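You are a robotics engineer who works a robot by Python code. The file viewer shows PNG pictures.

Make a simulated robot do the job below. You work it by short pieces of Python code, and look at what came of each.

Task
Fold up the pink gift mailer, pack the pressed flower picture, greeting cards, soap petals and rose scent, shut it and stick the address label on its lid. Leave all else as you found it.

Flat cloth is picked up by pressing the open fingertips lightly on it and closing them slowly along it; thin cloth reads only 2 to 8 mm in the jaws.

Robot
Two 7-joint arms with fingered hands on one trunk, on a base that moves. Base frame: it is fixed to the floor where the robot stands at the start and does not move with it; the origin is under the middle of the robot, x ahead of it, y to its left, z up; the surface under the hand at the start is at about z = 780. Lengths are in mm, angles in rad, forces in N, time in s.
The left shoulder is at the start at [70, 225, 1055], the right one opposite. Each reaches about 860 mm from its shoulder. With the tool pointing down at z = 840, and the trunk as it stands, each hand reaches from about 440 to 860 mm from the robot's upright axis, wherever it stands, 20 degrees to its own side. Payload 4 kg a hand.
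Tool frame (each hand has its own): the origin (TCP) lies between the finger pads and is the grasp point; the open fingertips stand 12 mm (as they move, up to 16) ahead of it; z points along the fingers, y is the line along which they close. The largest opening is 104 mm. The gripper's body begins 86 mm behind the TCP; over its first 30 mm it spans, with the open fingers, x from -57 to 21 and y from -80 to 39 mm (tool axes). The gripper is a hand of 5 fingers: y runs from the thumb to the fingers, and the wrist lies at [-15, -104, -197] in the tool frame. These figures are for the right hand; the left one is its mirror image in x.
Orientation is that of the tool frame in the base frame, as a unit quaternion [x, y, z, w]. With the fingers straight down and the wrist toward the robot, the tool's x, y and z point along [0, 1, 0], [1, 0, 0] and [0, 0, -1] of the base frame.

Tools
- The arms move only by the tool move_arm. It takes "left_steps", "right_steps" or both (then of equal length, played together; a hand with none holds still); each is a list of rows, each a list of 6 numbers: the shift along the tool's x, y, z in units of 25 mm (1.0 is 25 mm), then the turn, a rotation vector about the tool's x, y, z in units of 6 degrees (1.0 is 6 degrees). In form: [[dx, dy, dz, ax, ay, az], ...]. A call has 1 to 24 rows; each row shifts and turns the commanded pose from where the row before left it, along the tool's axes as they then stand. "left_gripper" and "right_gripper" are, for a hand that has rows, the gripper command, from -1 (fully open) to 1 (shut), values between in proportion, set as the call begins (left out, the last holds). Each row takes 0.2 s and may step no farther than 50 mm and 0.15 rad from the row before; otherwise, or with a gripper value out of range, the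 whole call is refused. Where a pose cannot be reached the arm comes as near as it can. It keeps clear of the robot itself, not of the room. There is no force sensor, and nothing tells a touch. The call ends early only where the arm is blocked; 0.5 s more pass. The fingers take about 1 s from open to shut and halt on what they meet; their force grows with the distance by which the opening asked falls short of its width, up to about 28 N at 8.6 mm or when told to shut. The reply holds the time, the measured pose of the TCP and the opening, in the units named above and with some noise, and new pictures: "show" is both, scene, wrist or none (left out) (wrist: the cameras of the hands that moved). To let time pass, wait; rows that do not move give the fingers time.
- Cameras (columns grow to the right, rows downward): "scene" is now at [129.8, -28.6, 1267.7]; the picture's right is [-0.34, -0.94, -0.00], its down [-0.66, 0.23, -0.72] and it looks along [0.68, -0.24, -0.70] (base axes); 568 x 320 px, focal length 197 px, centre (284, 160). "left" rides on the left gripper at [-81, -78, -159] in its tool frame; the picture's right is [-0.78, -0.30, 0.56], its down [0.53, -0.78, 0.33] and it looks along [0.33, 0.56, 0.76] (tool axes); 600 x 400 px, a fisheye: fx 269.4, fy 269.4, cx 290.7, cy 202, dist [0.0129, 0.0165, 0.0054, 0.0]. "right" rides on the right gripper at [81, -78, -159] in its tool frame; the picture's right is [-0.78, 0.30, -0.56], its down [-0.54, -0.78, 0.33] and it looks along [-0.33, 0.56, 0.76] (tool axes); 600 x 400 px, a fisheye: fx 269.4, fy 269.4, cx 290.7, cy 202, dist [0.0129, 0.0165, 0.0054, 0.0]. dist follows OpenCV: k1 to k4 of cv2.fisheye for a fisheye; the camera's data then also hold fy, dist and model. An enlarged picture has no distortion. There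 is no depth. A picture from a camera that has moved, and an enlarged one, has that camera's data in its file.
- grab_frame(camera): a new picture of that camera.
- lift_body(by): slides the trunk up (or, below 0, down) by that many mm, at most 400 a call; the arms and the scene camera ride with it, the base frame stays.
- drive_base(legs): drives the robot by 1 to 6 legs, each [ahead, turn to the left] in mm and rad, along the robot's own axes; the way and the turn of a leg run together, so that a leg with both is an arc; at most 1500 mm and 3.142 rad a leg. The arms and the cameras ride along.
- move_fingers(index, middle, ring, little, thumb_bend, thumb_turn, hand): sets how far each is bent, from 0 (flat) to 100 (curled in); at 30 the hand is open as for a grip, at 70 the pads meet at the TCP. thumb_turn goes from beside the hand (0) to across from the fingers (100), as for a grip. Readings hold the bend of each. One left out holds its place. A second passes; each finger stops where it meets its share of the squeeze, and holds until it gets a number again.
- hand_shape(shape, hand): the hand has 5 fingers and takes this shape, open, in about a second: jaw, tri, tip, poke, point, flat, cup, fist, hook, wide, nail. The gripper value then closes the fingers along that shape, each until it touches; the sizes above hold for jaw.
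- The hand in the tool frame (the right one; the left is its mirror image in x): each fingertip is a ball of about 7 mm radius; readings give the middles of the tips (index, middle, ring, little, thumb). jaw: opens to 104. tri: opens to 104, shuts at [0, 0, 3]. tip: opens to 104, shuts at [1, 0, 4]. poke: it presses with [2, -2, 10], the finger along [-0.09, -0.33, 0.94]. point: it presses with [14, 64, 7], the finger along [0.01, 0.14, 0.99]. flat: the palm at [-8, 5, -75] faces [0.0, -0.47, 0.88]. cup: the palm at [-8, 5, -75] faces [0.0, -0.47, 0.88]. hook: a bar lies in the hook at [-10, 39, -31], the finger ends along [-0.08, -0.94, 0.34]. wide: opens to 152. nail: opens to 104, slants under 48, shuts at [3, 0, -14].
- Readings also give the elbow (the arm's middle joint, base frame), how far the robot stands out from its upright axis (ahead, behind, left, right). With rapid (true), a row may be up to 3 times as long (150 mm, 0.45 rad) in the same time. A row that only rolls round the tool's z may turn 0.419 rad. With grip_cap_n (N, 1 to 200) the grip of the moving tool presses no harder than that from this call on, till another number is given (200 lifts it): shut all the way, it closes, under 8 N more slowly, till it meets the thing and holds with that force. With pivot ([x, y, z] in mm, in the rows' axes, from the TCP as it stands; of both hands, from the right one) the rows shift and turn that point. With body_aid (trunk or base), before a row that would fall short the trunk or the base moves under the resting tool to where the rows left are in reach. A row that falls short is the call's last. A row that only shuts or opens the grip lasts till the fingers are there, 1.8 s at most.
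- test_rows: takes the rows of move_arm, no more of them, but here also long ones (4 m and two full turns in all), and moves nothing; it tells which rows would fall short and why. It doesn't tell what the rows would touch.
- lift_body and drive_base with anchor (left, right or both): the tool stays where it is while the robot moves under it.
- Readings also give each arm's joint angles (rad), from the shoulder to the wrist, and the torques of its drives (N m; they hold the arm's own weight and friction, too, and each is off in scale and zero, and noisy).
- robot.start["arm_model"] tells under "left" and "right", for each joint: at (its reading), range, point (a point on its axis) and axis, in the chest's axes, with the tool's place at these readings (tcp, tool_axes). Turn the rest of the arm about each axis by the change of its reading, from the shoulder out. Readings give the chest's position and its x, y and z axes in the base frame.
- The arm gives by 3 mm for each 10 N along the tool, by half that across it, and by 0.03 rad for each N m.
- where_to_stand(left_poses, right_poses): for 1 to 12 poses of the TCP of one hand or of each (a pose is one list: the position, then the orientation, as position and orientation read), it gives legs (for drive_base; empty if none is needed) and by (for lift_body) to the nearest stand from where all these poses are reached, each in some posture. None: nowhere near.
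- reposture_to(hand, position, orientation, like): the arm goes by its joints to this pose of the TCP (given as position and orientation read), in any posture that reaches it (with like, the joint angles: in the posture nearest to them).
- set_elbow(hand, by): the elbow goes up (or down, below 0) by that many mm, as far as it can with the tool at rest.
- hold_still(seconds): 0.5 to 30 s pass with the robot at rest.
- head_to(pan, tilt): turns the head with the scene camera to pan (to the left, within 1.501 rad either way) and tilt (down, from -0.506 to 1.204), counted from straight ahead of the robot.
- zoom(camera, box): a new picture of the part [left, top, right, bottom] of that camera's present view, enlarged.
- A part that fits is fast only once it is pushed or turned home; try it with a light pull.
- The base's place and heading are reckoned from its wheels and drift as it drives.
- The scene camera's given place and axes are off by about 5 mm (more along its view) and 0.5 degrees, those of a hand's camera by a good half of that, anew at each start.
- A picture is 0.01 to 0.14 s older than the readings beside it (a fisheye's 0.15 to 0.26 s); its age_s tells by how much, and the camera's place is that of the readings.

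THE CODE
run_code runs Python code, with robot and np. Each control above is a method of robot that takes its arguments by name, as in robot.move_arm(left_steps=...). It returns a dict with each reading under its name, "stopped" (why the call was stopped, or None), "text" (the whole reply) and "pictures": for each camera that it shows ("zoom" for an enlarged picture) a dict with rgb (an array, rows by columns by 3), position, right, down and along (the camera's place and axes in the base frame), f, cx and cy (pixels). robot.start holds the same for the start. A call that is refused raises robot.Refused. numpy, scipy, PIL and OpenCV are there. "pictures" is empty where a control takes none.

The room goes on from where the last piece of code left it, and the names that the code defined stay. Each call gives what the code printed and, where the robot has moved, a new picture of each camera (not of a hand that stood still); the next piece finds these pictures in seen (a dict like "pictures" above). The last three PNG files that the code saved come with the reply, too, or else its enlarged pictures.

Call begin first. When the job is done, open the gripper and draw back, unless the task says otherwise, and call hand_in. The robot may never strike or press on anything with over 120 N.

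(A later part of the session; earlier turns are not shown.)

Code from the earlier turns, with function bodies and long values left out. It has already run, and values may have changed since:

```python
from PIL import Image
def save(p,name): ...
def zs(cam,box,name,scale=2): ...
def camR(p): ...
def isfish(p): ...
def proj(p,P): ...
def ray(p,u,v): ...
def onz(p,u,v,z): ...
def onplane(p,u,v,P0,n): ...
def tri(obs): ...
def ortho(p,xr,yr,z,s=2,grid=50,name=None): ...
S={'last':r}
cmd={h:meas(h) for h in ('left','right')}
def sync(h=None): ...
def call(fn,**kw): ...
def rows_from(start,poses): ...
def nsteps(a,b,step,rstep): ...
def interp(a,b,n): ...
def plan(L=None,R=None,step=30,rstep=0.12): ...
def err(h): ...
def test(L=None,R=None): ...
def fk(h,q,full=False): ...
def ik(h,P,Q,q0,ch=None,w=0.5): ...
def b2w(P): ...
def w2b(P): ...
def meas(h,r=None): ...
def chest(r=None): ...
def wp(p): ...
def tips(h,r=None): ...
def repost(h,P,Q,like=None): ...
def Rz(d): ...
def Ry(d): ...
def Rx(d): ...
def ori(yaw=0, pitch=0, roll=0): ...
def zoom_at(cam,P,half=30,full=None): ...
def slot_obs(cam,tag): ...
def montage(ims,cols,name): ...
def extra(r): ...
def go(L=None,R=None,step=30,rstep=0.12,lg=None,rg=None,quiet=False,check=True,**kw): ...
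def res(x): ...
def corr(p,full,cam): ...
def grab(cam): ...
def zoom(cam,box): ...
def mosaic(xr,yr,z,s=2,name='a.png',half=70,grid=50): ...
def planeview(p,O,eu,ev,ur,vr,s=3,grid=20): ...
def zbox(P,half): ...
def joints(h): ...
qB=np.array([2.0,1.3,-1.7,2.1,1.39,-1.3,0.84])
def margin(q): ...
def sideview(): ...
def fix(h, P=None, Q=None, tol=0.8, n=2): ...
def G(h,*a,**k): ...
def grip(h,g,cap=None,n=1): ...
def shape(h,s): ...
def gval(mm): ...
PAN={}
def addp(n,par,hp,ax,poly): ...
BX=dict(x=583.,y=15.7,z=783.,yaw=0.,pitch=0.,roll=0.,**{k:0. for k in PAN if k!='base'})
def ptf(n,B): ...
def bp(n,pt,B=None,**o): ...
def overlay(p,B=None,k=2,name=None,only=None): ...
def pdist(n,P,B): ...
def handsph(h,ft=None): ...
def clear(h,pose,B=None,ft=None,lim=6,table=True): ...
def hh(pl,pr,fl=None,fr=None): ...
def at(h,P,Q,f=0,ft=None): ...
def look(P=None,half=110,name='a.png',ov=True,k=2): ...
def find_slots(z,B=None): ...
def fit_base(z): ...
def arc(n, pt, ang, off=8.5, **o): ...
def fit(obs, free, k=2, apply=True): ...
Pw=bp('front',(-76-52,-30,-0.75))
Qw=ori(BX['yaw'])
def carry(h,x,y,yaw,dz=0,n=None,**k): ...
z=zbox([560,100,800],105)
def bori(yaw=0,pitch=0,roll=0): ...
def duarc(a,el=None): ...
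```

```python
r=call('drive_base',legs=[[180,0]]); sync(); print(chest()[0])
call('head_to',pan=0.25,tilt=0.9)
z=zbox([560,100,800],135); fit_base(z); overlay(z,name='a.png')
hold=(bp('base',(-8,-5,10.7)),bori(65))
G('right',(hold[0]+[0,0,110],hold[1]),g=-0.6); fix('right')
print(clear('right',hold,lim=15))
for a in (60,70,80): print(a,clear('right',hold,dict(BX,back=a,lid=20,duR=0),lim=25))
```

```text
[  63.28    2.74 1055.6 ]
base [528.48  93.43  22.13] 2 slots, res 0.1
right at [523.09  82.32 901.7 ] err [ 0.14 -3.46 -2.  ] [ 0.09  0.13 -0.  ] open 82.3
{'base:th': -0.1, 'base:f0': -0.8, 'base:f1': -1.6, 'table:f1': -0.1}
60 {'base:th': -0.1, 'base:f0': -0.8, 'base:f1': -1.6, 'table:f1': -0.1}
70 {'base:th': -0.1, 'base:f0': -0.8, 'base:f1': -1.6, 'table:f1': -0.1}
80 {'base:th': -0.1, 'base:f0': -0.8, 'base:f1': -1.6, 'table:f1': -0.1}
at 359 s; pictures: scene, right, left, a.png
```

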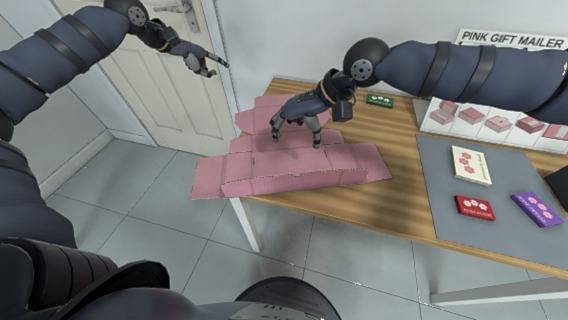

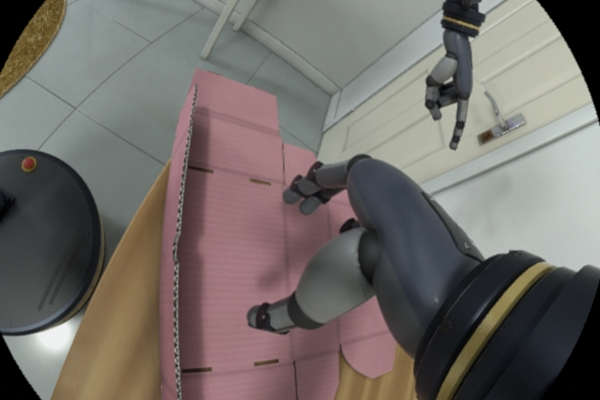

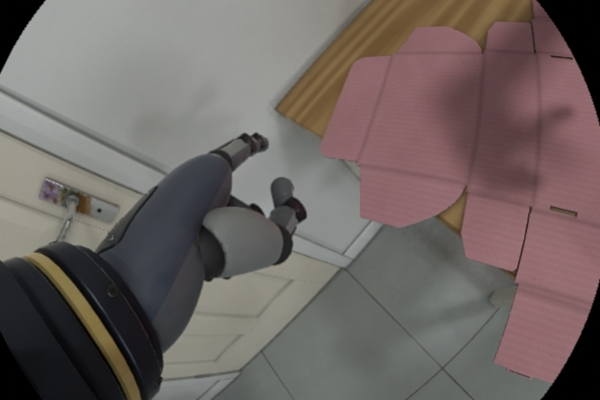

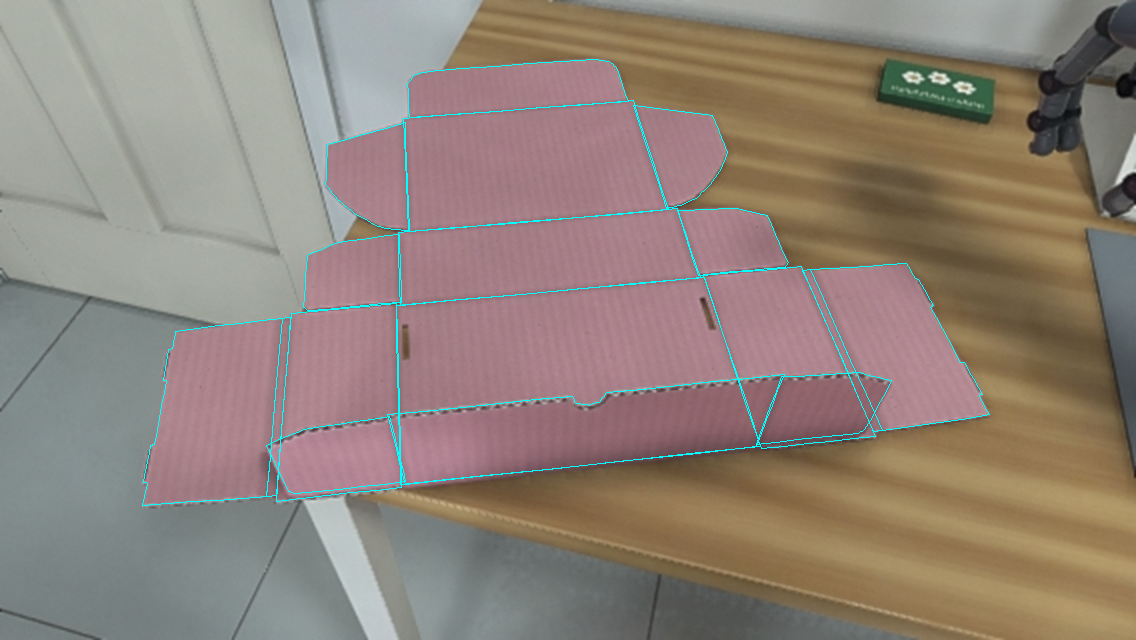

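```python
G('right',(hold[0]+[0,0,8],hold[1]),step=15); fix('right')
G('right',(hold[0]-[0,0,4],hold[1]),step=4); print(tips('right')[[0,1,4]])
QD=bori(-90,10)
G('left',[at('left',bp('base',(243,215,60)),QD),at('left',bp('base',(243,205,-35)),QD)]); fix('left')
G('left',at('left',bp('base',(243,148,-35)),QD),step=15); fix('left'); print(tips('left')[0])
def duarc(a):
    el=min(max(a,0)*0.6,20)
    return bp('duL',(243,146,-8.5),back=a,lid=el,duL=el*0.7)
G('left',[at('left',duarc(a),QD) for a in np.arange(-6,40.1,2)],quiet=True); print(tips('left')[0])
BX.update(back=40,lid=20,duL=14)
z=look([600,130,840],135)
```

```text
right at [524.35  86.61 801.2 ] err [ 1.4   0.82 -0.5 ] [ 0.04 -0.23 -0.  ] open 82.3
right at [522.99  86.22 793.2 ] err [0.04 0.44 3.5 ] [ 0.58 -0.59 -0.03] open 81.6
[[517.17 134.72 789.63]
 [533.17 134.49 790.79]
 [520.51  36.71 789.78]]
left at [656.55 458.41 713.6 ] err [ 2.17 -0.48  0.69] [0.05 0.22 0.07] open 45.6
left at [675.36 408.44 711.7 ] err [-0.49  2.34 -1.21] [ 0.24 -0.24 -0.34] open 45.6
[700.68 319.43 747.64]
[646.31 295.19 915.31]
at 376 s; pictures: scene, right, left, a.png
```

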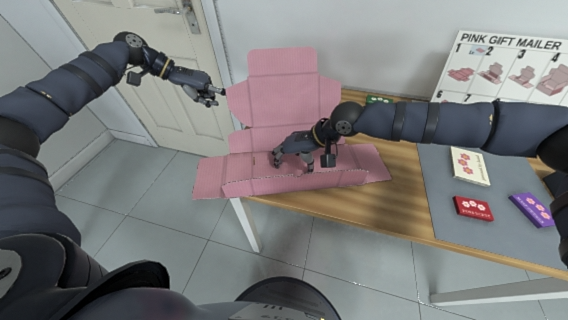

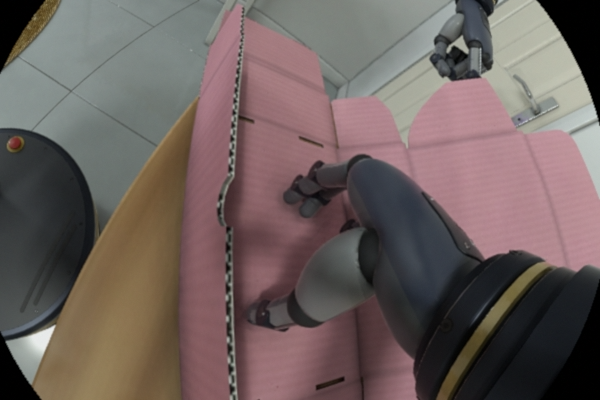

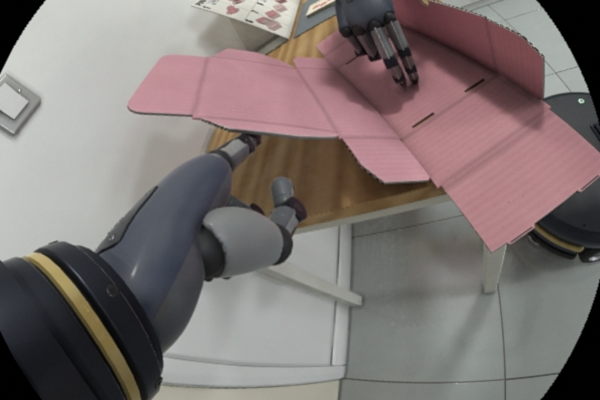

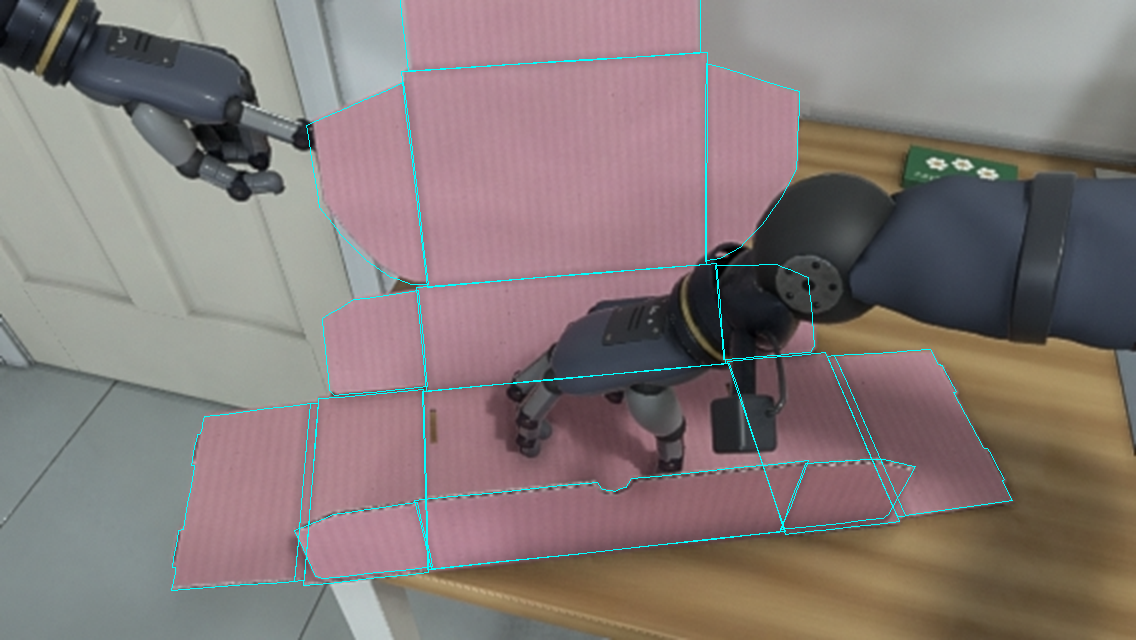

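```python
G('left',[at('left',duarc(a),QD) for a in np.arange(42,82.1,2)],quiet=True); print(tips('left')[0])
BX.update(back=82,lid=20,duL=14)
z=look([560,130,880],150,'a.png')
G('left',[at('left',duarc(a),QD) for a in np.arange(78,19,-3)],quiet=True); print(tips('left')[0])
call('hold_still',seconds=1)
BX.update(back=42,lid=-4,duL=0)
z=look([600,130,840],135,'b.png')
```

```text
[539.14 254.88 950.21]
[685.41 310.41 870.39]
at 386 s; pictures: scene, left, a.png, b.png
```

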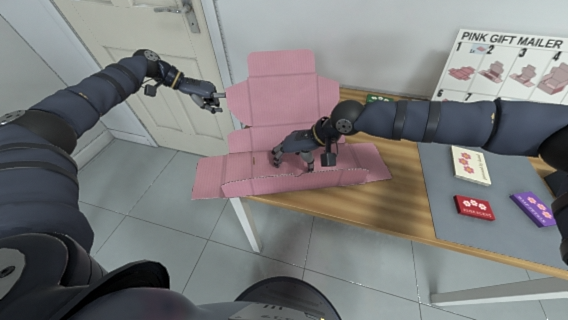

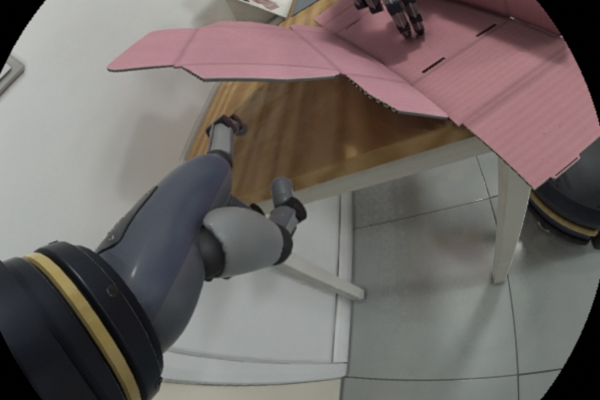

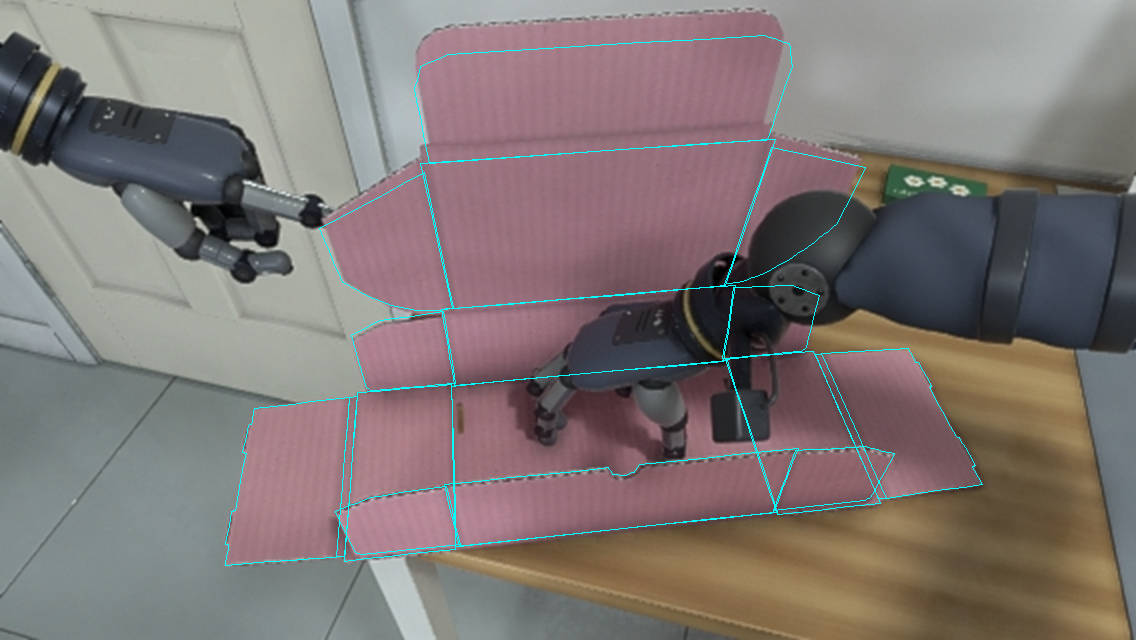

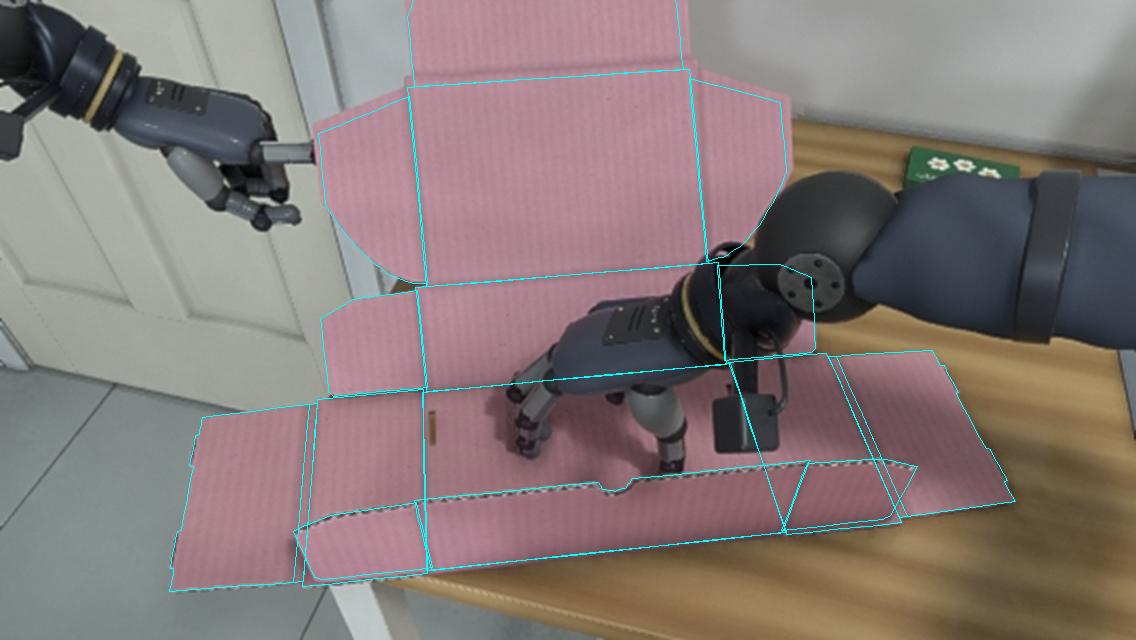

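```python
fit([(z,'lid',(304,107.5),(406,75)),(z,'lid',(304,-107.5),(696,60)),(z,'back',(154,115.5),(416,287)),(z,'duL',(274,176),(314,124)),(z,'duR',(274,-176),(790,95))],['back','lid'])
hold2=(bp('base',(-12,-212,10.7)),bori(80))
print(ik('right',*hold2,joints('right')))
def duarc(a,el=None):
    el=np.interp(a,[45,85,135],[3,14,19]) if el is None else el
    return bp('duL',(200,137,-8.5),back=a,lid=el,duL=np.interp(a,[45,85],[0,15])),el
for a in (35,45,60,80,100,120,135,142):
    P,el=duarc(a); ps=at('left',P,QD); B=dict(BX,back=a,lid=el,duL=np.interp(a,[45,85],[0,15]))
    print(a,ik('left',*ps,joints('left'))[1].round(1),clear('left',ps,B,lim=15),clear('right',hold2,B,lim=25),pdist('feL',bp('duL',PAN['duL']['poly'],B),B).min().round(1))
```

```text
{'back': 46.3, 'lid': -2.2} res [-2.  2.  1. -2. -1.  0. -1.  2. -1. -1.]
(array([ 1.5 ,  0.7 , -1.66,  1.48,  2.12, -1.11, -1.16]), np.float64(0.003031037030413659))
35 0.0 {'duL:f0': -7.5} {'outR:f0': -0.8, 'outR:f1': 0.5, 'stR:f1': 21.6, 'inR:th': -0.1, 'table:f0': 0.7} 216.8
45 0.0 {'duL:f0': -7.5} {'outR:f0': -0.8, 'outR:f1': 0.5, 'stR:f1': 21.6, 'inR:th': -0.1, 'table:f0': 0.7} 207.6
60 0.0 {'duL:f0': -7.5} {'outR:f0': -0.8, 'outR:f1': 0.5, 'stR:f1': 21.6, 'inR:th': -0.1, 'table:f0': 0.7} 190.1
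80 0.0 {'duL:f0': -0.5} {'outR:f0': -0.8, 'outR:f1': 0.5, 'stR:f1': 21.6, 'inR:th': -0.1, 'table:f0': 0.7} 155.7
100 0.0 {'duL:f0': -0.5} {'duR:palm': 24.1, 'outR:f0': -0.8, 'outR:f1': 0.5, 'stR:f1': 21.6, 'inR:th': -0.1, 'table:f0': 0.7} 108.5
120 0.0 {'duL:f0': -0.5} {'beR:f2': 22.5, 'beR:f1': 24.6, 'beR:f3': 14.6, 'duR:f2': 19.3, 'duR:f0': 11.9, 'duR:f1': 5.7, 'duR:palm': 3.8, 'outR:f0': -0.8, 'outR:f1': 0.5, 'stR:f1': 21.6, 'inR:th': -0.1, 'table:f0': 0.7} 58.1
135 0.0 {'duL:f0': -0.5} {'beR:f2': 13.8, 'beR:f1': 8.3, 'beR:f3': 11.6, 'duR:f0': -1.5, 'duR:f1': 5.9, 'duR:palm': 12.9, 'outR:f0': -0.8, 'outR:f1': 0.5, 'stR:f1': 21.6, 'inR:th': -0.1, 'table:f0': 0.7} 28.4
142 0.0 {'duL:f0': -0.5} {'beR:f2': 12.4, 'beR:f0': 22.8, 'beR:f1': 4.3, 'beR:f3': 14.5, 'duR:f0': -0.9, 'duR:f1': 7.7, 'outR:f0': -0.8, 'outR:f1': 0.5, 'stR:f1': 21.6, 'inR:th': -0.1, 'table:f0': 0.7} 21.4
at 386 s; pictures: none, as the robot has not moved
```

```python
G('right',(hold[0]+[0,0,130],hold[1]),step=15)
Q2=bori(80,25)
G('right',(bp('base',(-12,-200,110)),Q2),g=0.96); print(S['last']['right_fingertips'])
hold2=at('right',bp('base',(-12,-186,7)),Q2,4)
for a in (120,135,142):
    B=dict(BX,back=a,lid=19); print(a,clear('right',hold2,B,lim=20))
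G('right',(hold2[0]+[0,0,10],Q2),step=15); fix('right')
G('right',(hold2[0]-[0,0,6],Q2),step=4); print(tips('right')[[0,1,4]],S['last']['right_joint torques'])
P0=bp('duL',(200,137,-35),back=40,lid=0,duL=0)
G('left',at('left',P0,QD),step=10); fix('left')
G('left',[at('left',duarc(a)[0],QD) for a in np.arange(36,120.1,2)],quiet=True); print(tips('left')[0])
BX.update(back=120,lid=17,duL=15)
z=look([530,110,860],135,'a.png')
```

```text
right at [524.68  85.88 923.3 ] err [ 1.73  0.09 -0.4 ] [-0.07 -0.25  0.11] open 84.1
right at [594.24 -96.4  893.  ] err [ 1.53 -0.04  0.  ] [ 0.16 -0.23 -0.12] open 8.5
[[9.1, 10.2, 4.9], [-9.1, 9.8, 3.8], [-24.4, -8.1, -54.7], [-37.1, -9.4, -61.2], [0.9, -16.1, 2.7]]
120 {'beR:f2': 17.9, 'beR:f3': 8.3, 'duR:f2': 14.2, 'duR:f0': 2.9, 'duR:f1': -1.1, 'duR:palm': -1.2, 'outR:th': -1.0, 'outR:f0': 8.6, 'outR:f1': 9.4, 'stR:th': 4.6, 'inR:th': 8.0, 'table:th': 0.5}
135 {'beR:f2': 6.8, 'beR:f1': 14.1, 'beR:f3': 8.7, 'duR:f0': -6.9, 'duR:f1': 1.7, 'duR:palm': 14.3, 'outR:th': -1.0, 'outR:f0': 8.6, 'outR:f1': 9.4, 'stR:th': 4.6, 'inR:th': 8.0, 'table:th': 0.5}
142 {'beR:f2': 7.5, 'beR:f1': 8.3, 'beR:f3': 14.3, 'duR:f0': -5.6, 'duR:f1': 6.7, 'outR:th': -1.0, 'outR:f0': 8.6, 'outR:f1': 9.4, 'stR:th': 4.6, 'inR:th': 8.0, 'table:th': 0.5}
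right at [587.93 -68.55 807.  ] err [ 2.45  1.5  -2.25] [ 0.16 -0.23 -0.12] open 0.4
right at [584.67 -71.54 797.2 ] err [-0.81 -1.49  3.95] [-0.12 -0.44 -0.15] open 1.7
[[574.19 -65.   796.47]
 [591.02 -61.46 797.13]
 [585.04 -76.04 792.59]] [10.59, 0.49, 6.65, 1.1, 0.08, 0.31, -0.05]
left at [629.48 381.93 782.8 ] err [ 2.37 -1.71  1.37] [ 0.31  0.19 -0.03] open 57.3
[479.29 240.66 877.11]
at 407 s; pictures: scene, right, left, a.png
```

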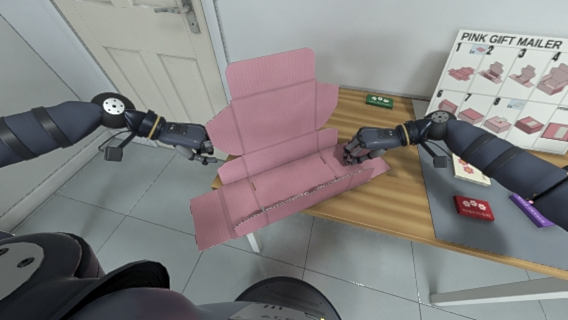

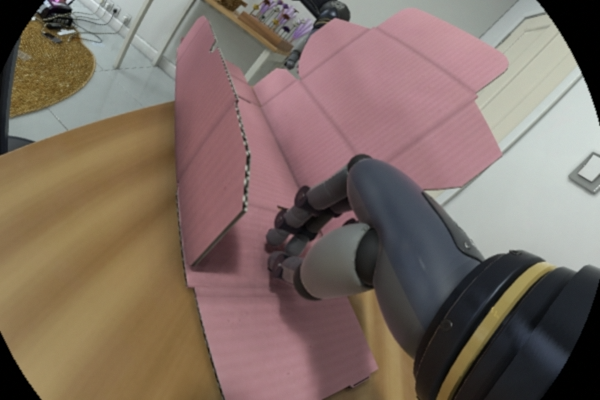

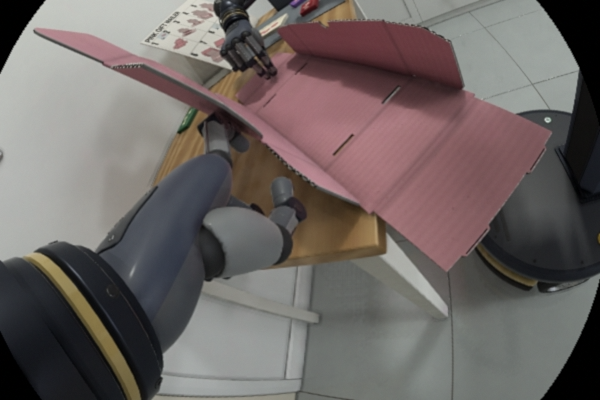

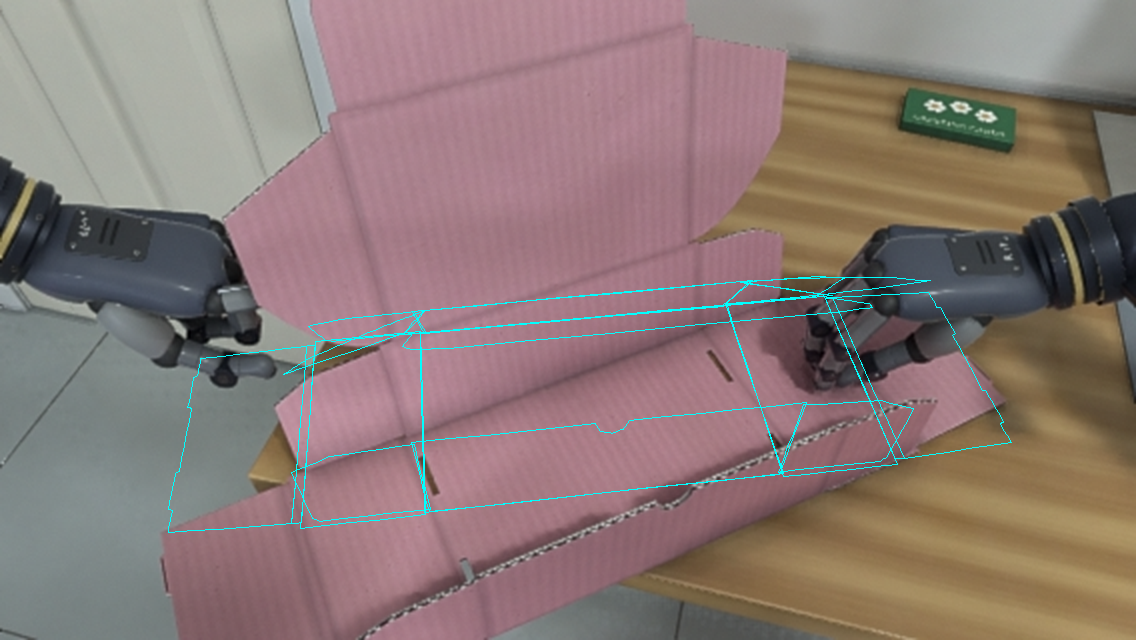

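```python
G('left',[(cmd['left'][0]+[15,10,0],QD),(cmd['left'][0]+[15,110,20],QD)],step=10)
BX.update(back=55,lid=0,duL=0)
z=zbox([500,80,830],160); Image.fromarray(z['rgb']).resize((1136,640),Image.LANCZOS).save('a.png')
ortho(z,(280,700),(-250,350),783,s=2,name='b.png');
```

```text
left at [465.57 422.31 846.5 ] err [ 0.08 -0.76 -0.89] [ 0.1   0.1  -0.03] open 42.8
at 410 s; pictures: scene, left, a.png, b.png
```

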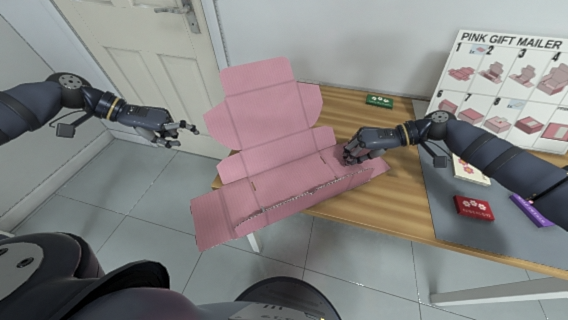

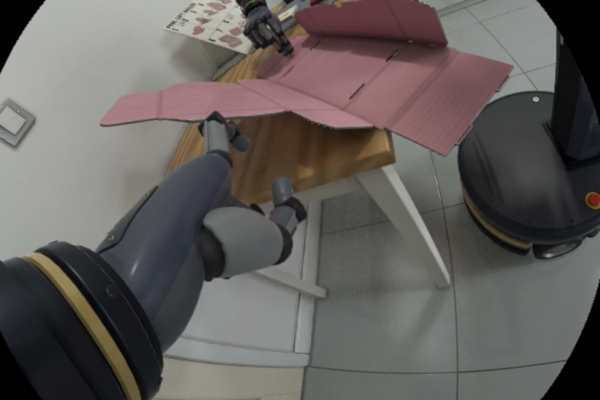

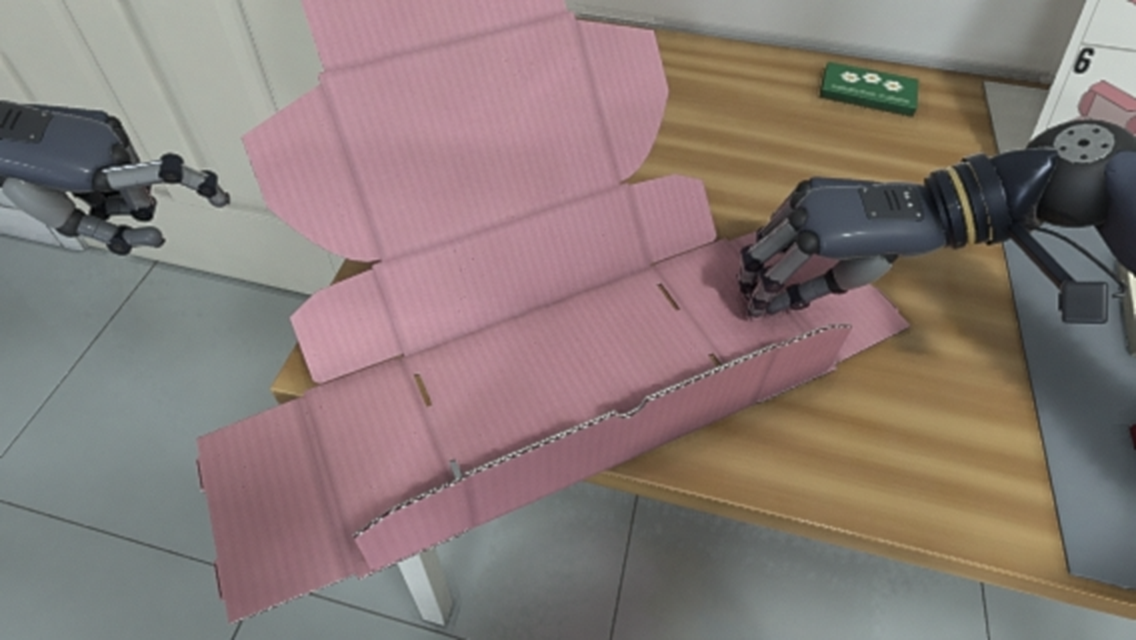

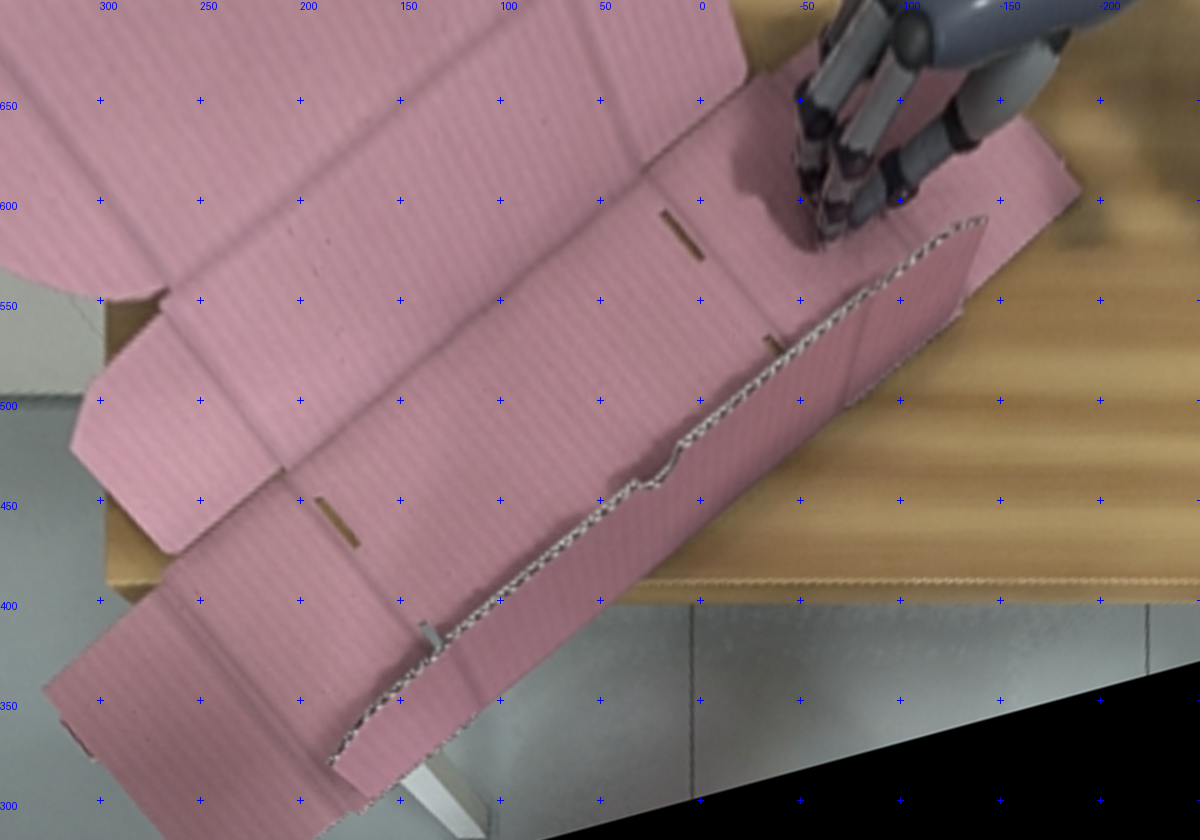

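```python
BX.update(x=480,y=69.3,yaw=39.9); fit_base(z)
print(S['last']['left_fingertips'],S['last']['left_bend'])
fit([(z,'lid',(304,107.5),(320,73)),(z,'lid',(304,-107.5),(574,12)),(z,'back',(154,115.5),(373,265)),(z,'duL',(274,176),(244,138)),(z,'duR',(274,-176),(654,30))],['back','lid'])
G('right',(cmd['right'][0]+[0,0,110],Q2),step=15,g=0.96)
def pinch_front(h,yoff=-30,depth=27,cap=20):
    Pw=bp('front',(-155+depth,yoff,-0.75)); Qw=bori()
    G(h,(Pw+[0,0,75],Qw),g=gval(40)); fix(h)
    G(h,(Pw+[0,0,3],Qw),step=12); fix(h)
    c=tips(h)[[0,1]].mean(0)/2+tips(h)[4]/2; print('centre',c,'wall',Pw)
    grip(h,gval(12)); grip(h,1,cap=cap)
def release(h,up=90):
    grip(h,gval(12)); grip(h,gval(36)); G(h,(cmd[h][0]+[0,0,up],cmd[h][1]),step=15)
pinch_front('right')
carry('right',560,50,0,dz=2)
release('right')
G('right',([500,-220,930],ori(40)))
call('head_to',pan=0.1,tilt=0.9)
z=zbox([580,50,850],140); fit_base(z); overlay(z,name='a.png');
```

```text
slots found []
[[-2.9, 85.5, -34.6], [8.3, -7.0, -58.7], [25.1, -10.0, -60.7], [36.6, -8.9, -65.0], [-18.6, 31.4, -26.0]] [7.0, 100.0, 99.0, 99.0, 100.0, 87.0]
{'back': 38.8, 'lid': 13.2} res [-1.  2.  0. -1. -1.  1. -3.  1. -1. -1.]
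right at [581.93 -69.59 903.9 ] err [-3.55  0.46  0.65] [-0.38 -0.46  0.1 ] open 1.6
right at [438.63  -3.47 908.9 ] err [-2.43 -1.11 -1.11] [ 0.09 -0.14  0.42] open 37.9
right at [442.12  -5.41 838.7 ] err [ 1.06 -3.05  0.69] [-0.28  0.3  -0.15] open 37.9
centre [440.48  -2.84 832.82] wall [441.06  -2.36 835.01]
right opening 10.6 {}
right opening 0.0 {}
right at [482.4   23.09 837.1 ] err [-1.75  3.09 -0.91] [-0.12 -0.19  0.39] open 0.0
right opening 10.5 {}
right opening 34.3 {}
right at [483.75  22.27 927.6 ] err [-0.4   2.27 -0.41] [-0.12 -0.19  0.23] open 34.6
right at [ 500.24 -216.02  929.1 ] err [ 0.24  3.98 -0.9 ] [ 0.34 -0.08  0.32] open 34.6
slots found [((40.4, -111.85), array([607.52, -47.65]))]
at 434 s; pictures: scene, right, a.png
```

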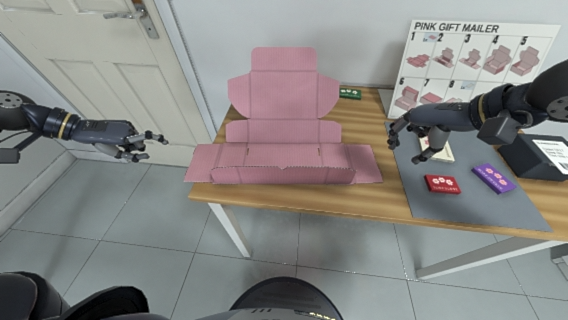

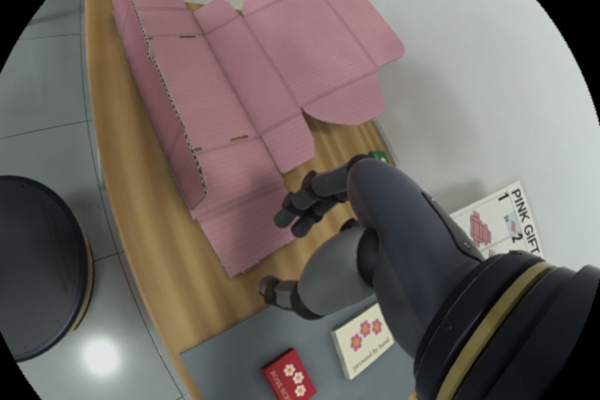

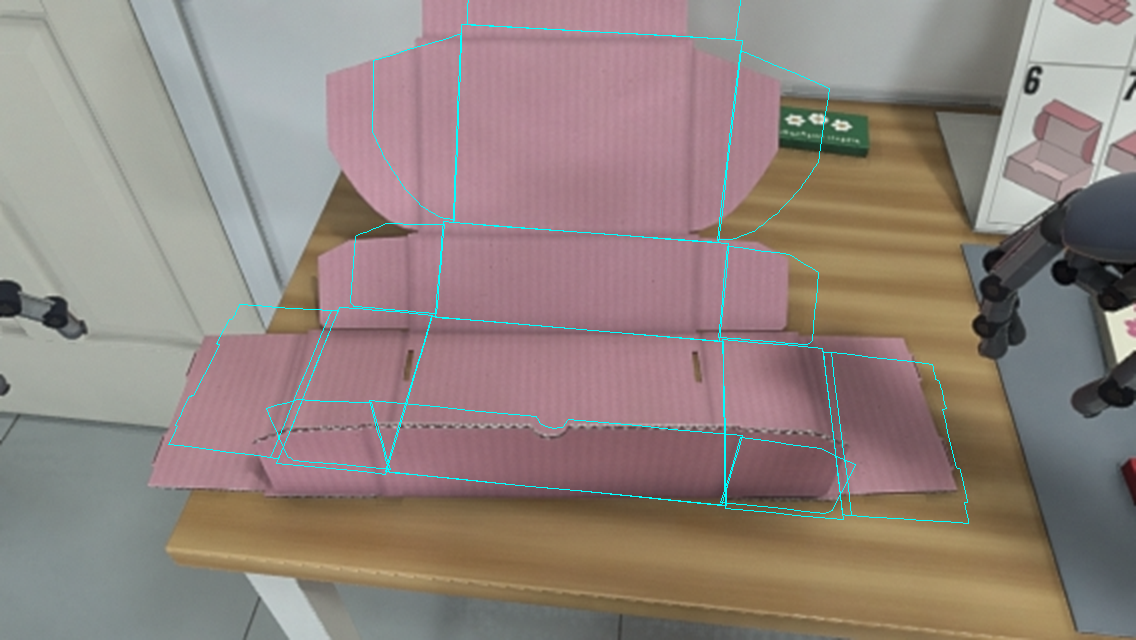

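```python
fit([(z,'base',(40.4,111.85),(409,364)),(z,'base',(40.4,-111.85),(697,366)),(z,'inR',(-71,-279.5),(956,489)),(z,'inR',(71,-279.5),(906,339)),(z,'outL',(78,196.5),(311,333))],['x','y','yaw'])
fit_base(z)
fit([(z,'front',(-155,115.5,-0.75),(364,425)),(z,'front',(-155,-115.5,-0.75),(741,429))],['front'])
fit([(z,'lid',(304,107.5),(415,38)),(z,'lid',(304,-107.5),(694,39)),(z,'back',(154,115.5),(408,233)),(z,'duL',(274,176),(326,74)),(z,'duR',(274,-176),(781,77))],['back','lid'])
overlay(z,name='a.png');
shape('left','point'); call('move_fingers',hand='left',index=10); call('hold_still',seconds=1); print(S['last']['left_fingertips'],S['last']['left_bend'])
```

```text
{'x': 554.5, 'y': 58.5, 'yaw': 6.4} res [ 1.  2.  0.  1.  2.  1. -3. -1. -1. -3.]
base [555.21  59.45   6.2 ] 2 slots, res 0.2
{'front': 89.6} res [-4.  1. -1. -1.]
{'back': 51.0, 'lid': -9.6} res [ 1. -1. -0. -1. -2. -1.  2.  2.  1.  0.]
[[-10.0, 85.6, -13.0], [8.3, -7.0, -58.7], [24.3, -8.7, -62.4], [37.4, -8.8, -67.8], [-18.6, 31.4, -26.0]] [9.0, 100.0, 100.0, 100.0, 100.0, 87.0]
at 437 s; pictures: scene, a.png
```

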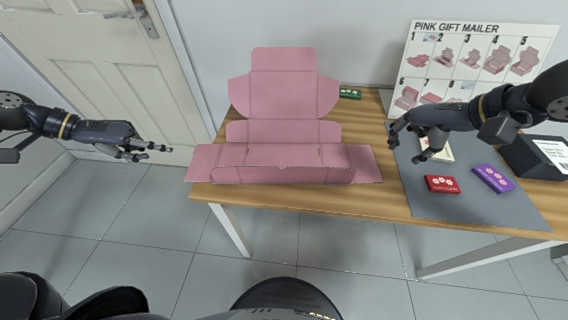

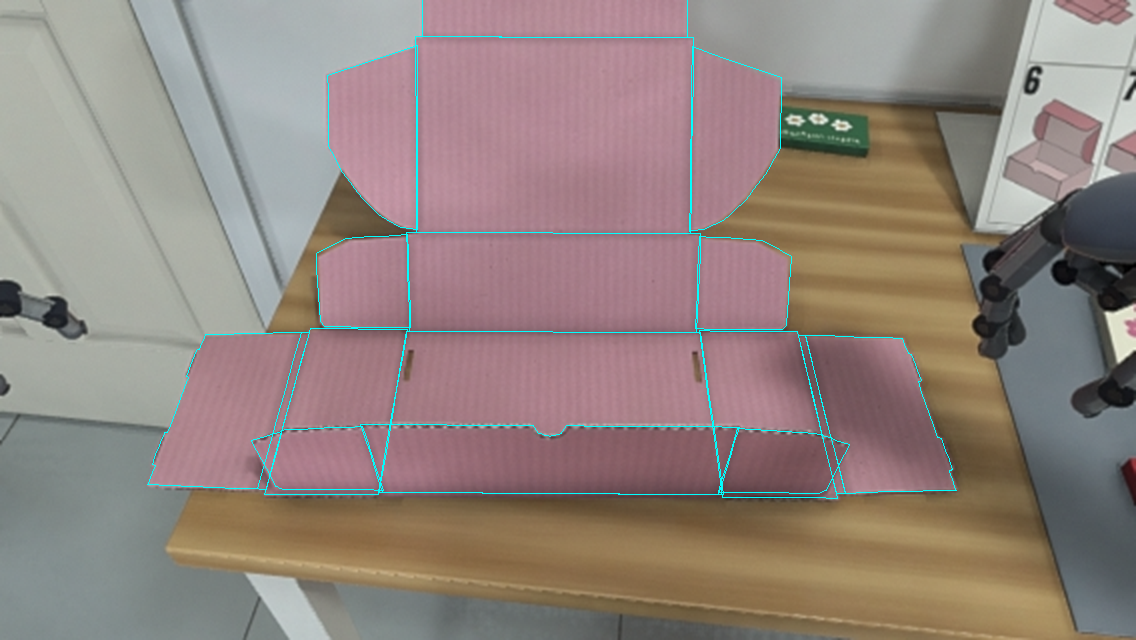

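```python
BX.update(back=48,lid=-5)
QD=bori(-88,8); Q2=bori(88,0)
def duarc(a):
    el=np.interp(a,[45,85,135],[-3,16,22]); du=np.interp(a,[45,85],[0,15])
    return bp('duL',(218,142,-8.5),back=a,lid=el,duL=du),dict(BX,back=a,lid=el,duL=du)
G('right',(bp('base',(-12,-230,110)),Q2),g=gval(68)); fix('right'); print(S['last']['right_fingertips'])
hold2=(bp('base',(-12,-229,10.7)),Q2)
for a in (35,60,100,120,135,142):
    P,B=duarc(a); ps=at('left',P,QD)
    print(a,ik('left',*ps,joints('left'))[1].round(1),clear('left',ps,B,lim=12),clear('right',hold2,B,lim=15),pdist('feL',bp('duL',PAN['duL']['poly'],B),B).min().round(1))
G('right',(hold2[0]+[0,0,8],Q2),step=15); fix('right'); t0=joints('right'); tq0=np.array(S['last']['right_joint torques'])
G('right',(hold2[0]-[0,0,10],Q2),step=4); print(tips('right')[[0,1,4]],np.array(S['last']['right_joint torques'])-tq0)
def force(h,tq0,P=None):
    q=joints(h); c,A=chest(); p,R,pts=fk(h,q,True); J=[]
    off=R.T@((A.T@(P-c))-p) if P is not None else np.zeros(3)
    for i in range(7):
        d=q.copy(); d[i]+=1e-4; p2,R2=fk(h,d); J.append(((p2+R2@off)-(p+R@off))/1e-4/1000)
    w=np.array([.3,.3,.3,.4,1.2,1.5,1.5]); dt=np.array(S['last'][h+'_joint torques'])-tq0
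    return A@np.linalg.lstsq(np.array(J)*w[:,None],dt*w,rcond=None)[0]
print('force applied',force('right',tq0))
```

```text
right at [ 567.97 -169.78  890.9 ] err [-0.17  0.71 -2.1 ] [0.19 0.17 0.27] open 71.5
[[8.1, 41.8, 4.8], [-7.8, 40.5, 4.4], [-25.2, -6.5, -56.1], [-36.1, -8.3, -63.3], [-0.2, -42.7, 3.2]]
35 0.0 {'duL:f0': -5.9} {'outR:f0': -1.6, 'outR:f1': -1.2, 'stR:f0': 3.7, 'stR:f1': 2.5, 'inR:th': -0.5, 'inR:f0': 9.1, 'inR:f1': 7.6, 'table:f0': -0.1} 218.1
60 0.0 {'duL:f0': -7.5} {'outR:f0': -1.6, 'outR:f1': -1.2, 'stR:f0': 3.7, 'stR:f1': 2.5, 'inR:th': -0.5, 'inR:f0': 9.1, 'inR:f1': 7.6, 'table:f0': -0.1} 192.1
100 0.0 {'duL:f0': -0.5} {'outR:f0': -1.6, 'outR:f1': -1.2, 'stR:f0': 3.7, 'stR:f1': 2.5, 'inR:th': -0.5, 'inR:f0': 9.1, 'inR:f1': 7.6, 'table:f0': -0.1} 107.3
120 0.0 {'duL:f0': -0.5} {'outR:f0': -1.6, 'outR:f1': -1.2, 'stR:f0': 3.7, 'stR:f1': 2.5, 'inR:th': -0.5, 'inR:f0': 9.1, 'inR:f1': 7.6, 'table:f0': -0.1} 57.2
135 0.0 {'duL:f0': -0.5} {'duR:f0': 12.6, 'outR:f0': -1.6, 'outR:f1': -1.2, 'stR:f0': 3.7, 'stR:f1': 2.5, 'inR:th': -0.5, 'inR:f0': 9.1, 'inR:f1': 7.6, 'table:f0': -0.1} 24.5
142 0.0 {'duL:f0': -0.5} {'beR:f1': 14.9, 'duR:f0': 11.7, 'outR:f0': -1.6, 'outR:f1': -1.2, 'stR:f0': 3.7, 'stR:f1': 2.5, 'inR:th': -0.5, 'inR:f0': 9.1, 'inR:f1': 7.6, 'table:f0': -0.1} 22.5
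right at [ 570.48 -168.77  801.8 ] err [2.45 0.73 0.1 ] [0.19 0.17 0.27] open 71.5
right at [ 569.11 -167.42  793.7 ] err [ 1.07  2.09 10.  ] [ 0.08 -0.33  0.16] open 66.6
[[ 557.21 -126.8   789.29]
 [ 574.72 -127.67  789.89]
 [ 572.57 -209.97  790.46]] [-6.56  0.35 -9.52 -0.23 -1.42 -0.33 -0.36]
force applied [  0.86   1.55 -19.33]
at 445 s; pictures: scene, right
```

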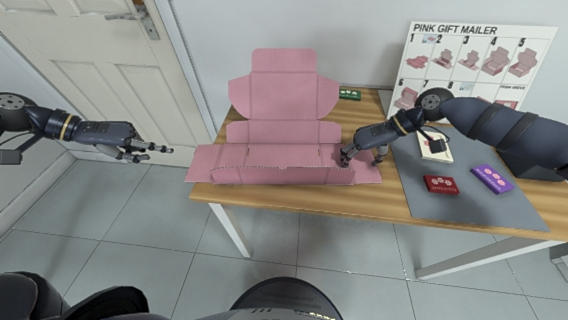

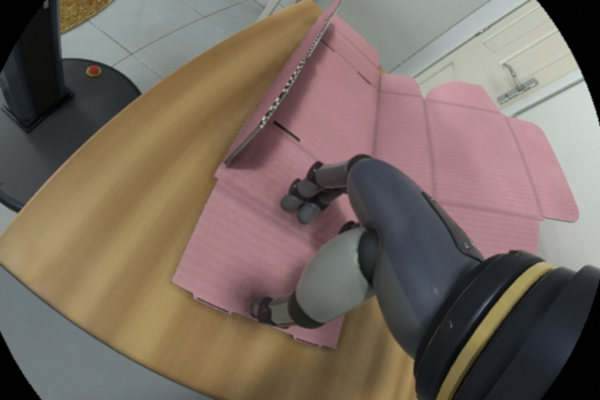

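```python
P0=duarc(30)[0]
G('left',[at('left',P0+[-10,90,0],QD),at('left',P0,QD)],step=20); fix('left')
G('left',[at('left',duarc(a)[0],QD) for a in np.arange(32,100.1,2)],quiet=True); print(tips('left')[0])
BX.update(duarc(100)[1])
z=look([560,60,880],150,'a.png')
```

```text
chunk 0 of 19 left hand would fall short: row 13, 14 (row 13: the arm is stretched; short by 12.0 mm and 0.017 rad; no clear posture reaches the last pose from here; it does with the base 100.0 mm ahead and 0.0 to the left; it does with the tool turned by [-0.07, -0.244, 0.035] rad about the base axes; with body_aid the robot looks for a place from which the rows are in reach)
left fingertips at the last pose, as now bent (base frame): [[972.0, 323.0, 843.0], [1017.0, 411.0, 875.0], [1033.0, 409.0, 878.0], [1045.0, 406.0, 883.0], [979.0, 378.0, 848.0]]
Traceback (most recent call last):
  File "code49", line 3, in <module>
    G('left',[at('left',P0+[-10,90,0],QD),at('left',P0,QD)],step=20); fix('left')
    ~^^^^^^^^^^^^^^^^^^^^^^^^^^^^^^^^^^^^^^^^^^^^^^^^^^^^^^^^^^^^^^^
  File "code19", line 13, in G
    return go(**{'L' if h=='left' else 'R':a[0]},**k)
  File "code12", line 12, in go
    print('chunk',i,'of',n,t[:900]); raise RuntimeError('out of reach')
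                                     ^^^^^^^^^^^^^^^^^^^^^^^^^^^^^^^^^^
RuntimeError: out of reach
at 445 s; pictures: scene
```

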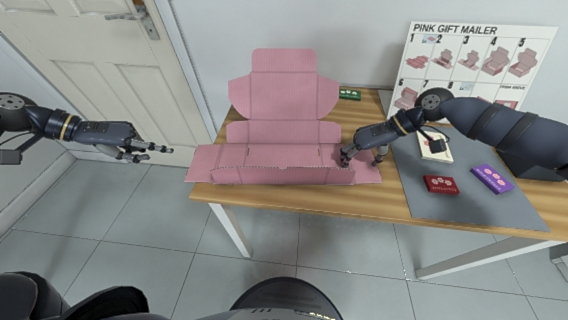

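```python
def QDa(a): return bori(np.interp(a,[30,70],[-76,-88]),8)
P0=duarc(30)[0]
for ps in (at('left',P0+[-30,75,0],QDa(30)),at('left',P0,QDa(30))): print(clear('left',ps,dict(BX,back=48,lid=-5),lim=15))
G('left',[at('left',P0+[-30,75,0],QDa(30)),at('left',P0,QDa(30))],step=20); fix('left')
G('left',[at('left',duarc(a)[0],QDa(a)) for a in np.arange(32,100.1,2)],quiet=True); print(tips('left')[0])
BX.update(duarc(100)[1])
z=look([560,60,880],150,'a.png')
```

```text
{}
{'duL:f0': -0.6}
left at [724.88 304.39 817.3 ] err [ 1.04  0.37 -1.4 ] [0.1  0.27 0.28] open 41.5
[574.01 197.83 924.74]
at 458 s; pictures: scene, left, a.png
```

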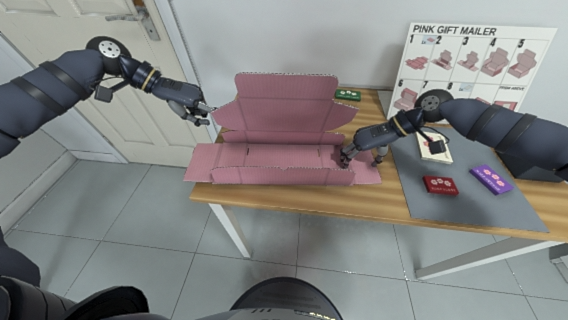

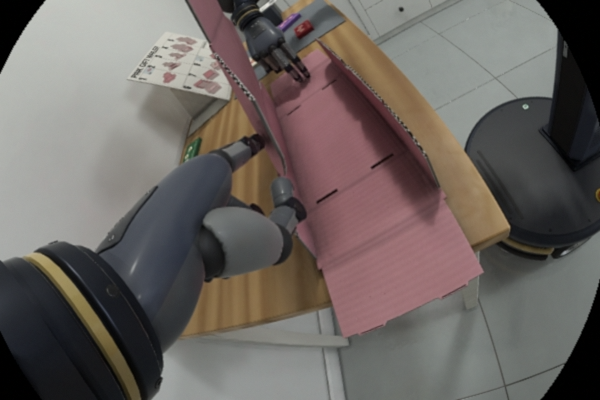

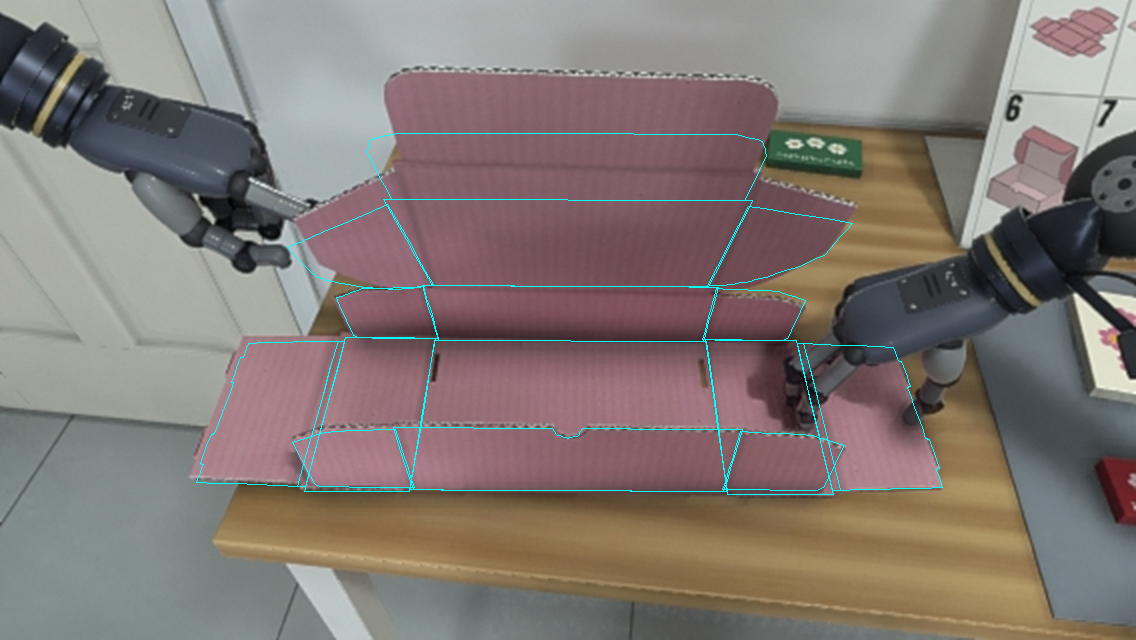

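```python
fit([(z,'lid',(304,107.5),(392,160)),(z,'lid',(304,-107.5),(757,166)),(z,'back',(154,115.5),(421,288)),(z,'back',(154,-115.5),(718,293)),(z,'duR',(274,-176),(857,205))],['back','lid'])
G('left',[at('left',duarc(a)[0],QDa(a)) for a in np.arange(102,126.1,2)],quiet=True); print(tips('left')[0])
BX.update(back=130,lid=14)
z=look([540,60,860],130,'a.png')
zl=zoom('left',[150,20,510,380]); overlay(zl,k=1,name='b.png')
G('left',[at('left',duarc(a)[0],QDa(a)) for a in np.arange(122,57,-3)],quiet=True); call('hold_still',seconds=1)
BX.update(back=85,lid=0,duL=0)
z2=look([560,60,900],160,'c.png')
```

```text
{'back': 103.7, 'lid': 3.8} res [-6.  5. -6.  1.  0.  3.  1. -1. -7. -7.]
[515.55 199.66 883.23]
at 467 s; pictures: scene, left, a.png, b.png, c.png
```

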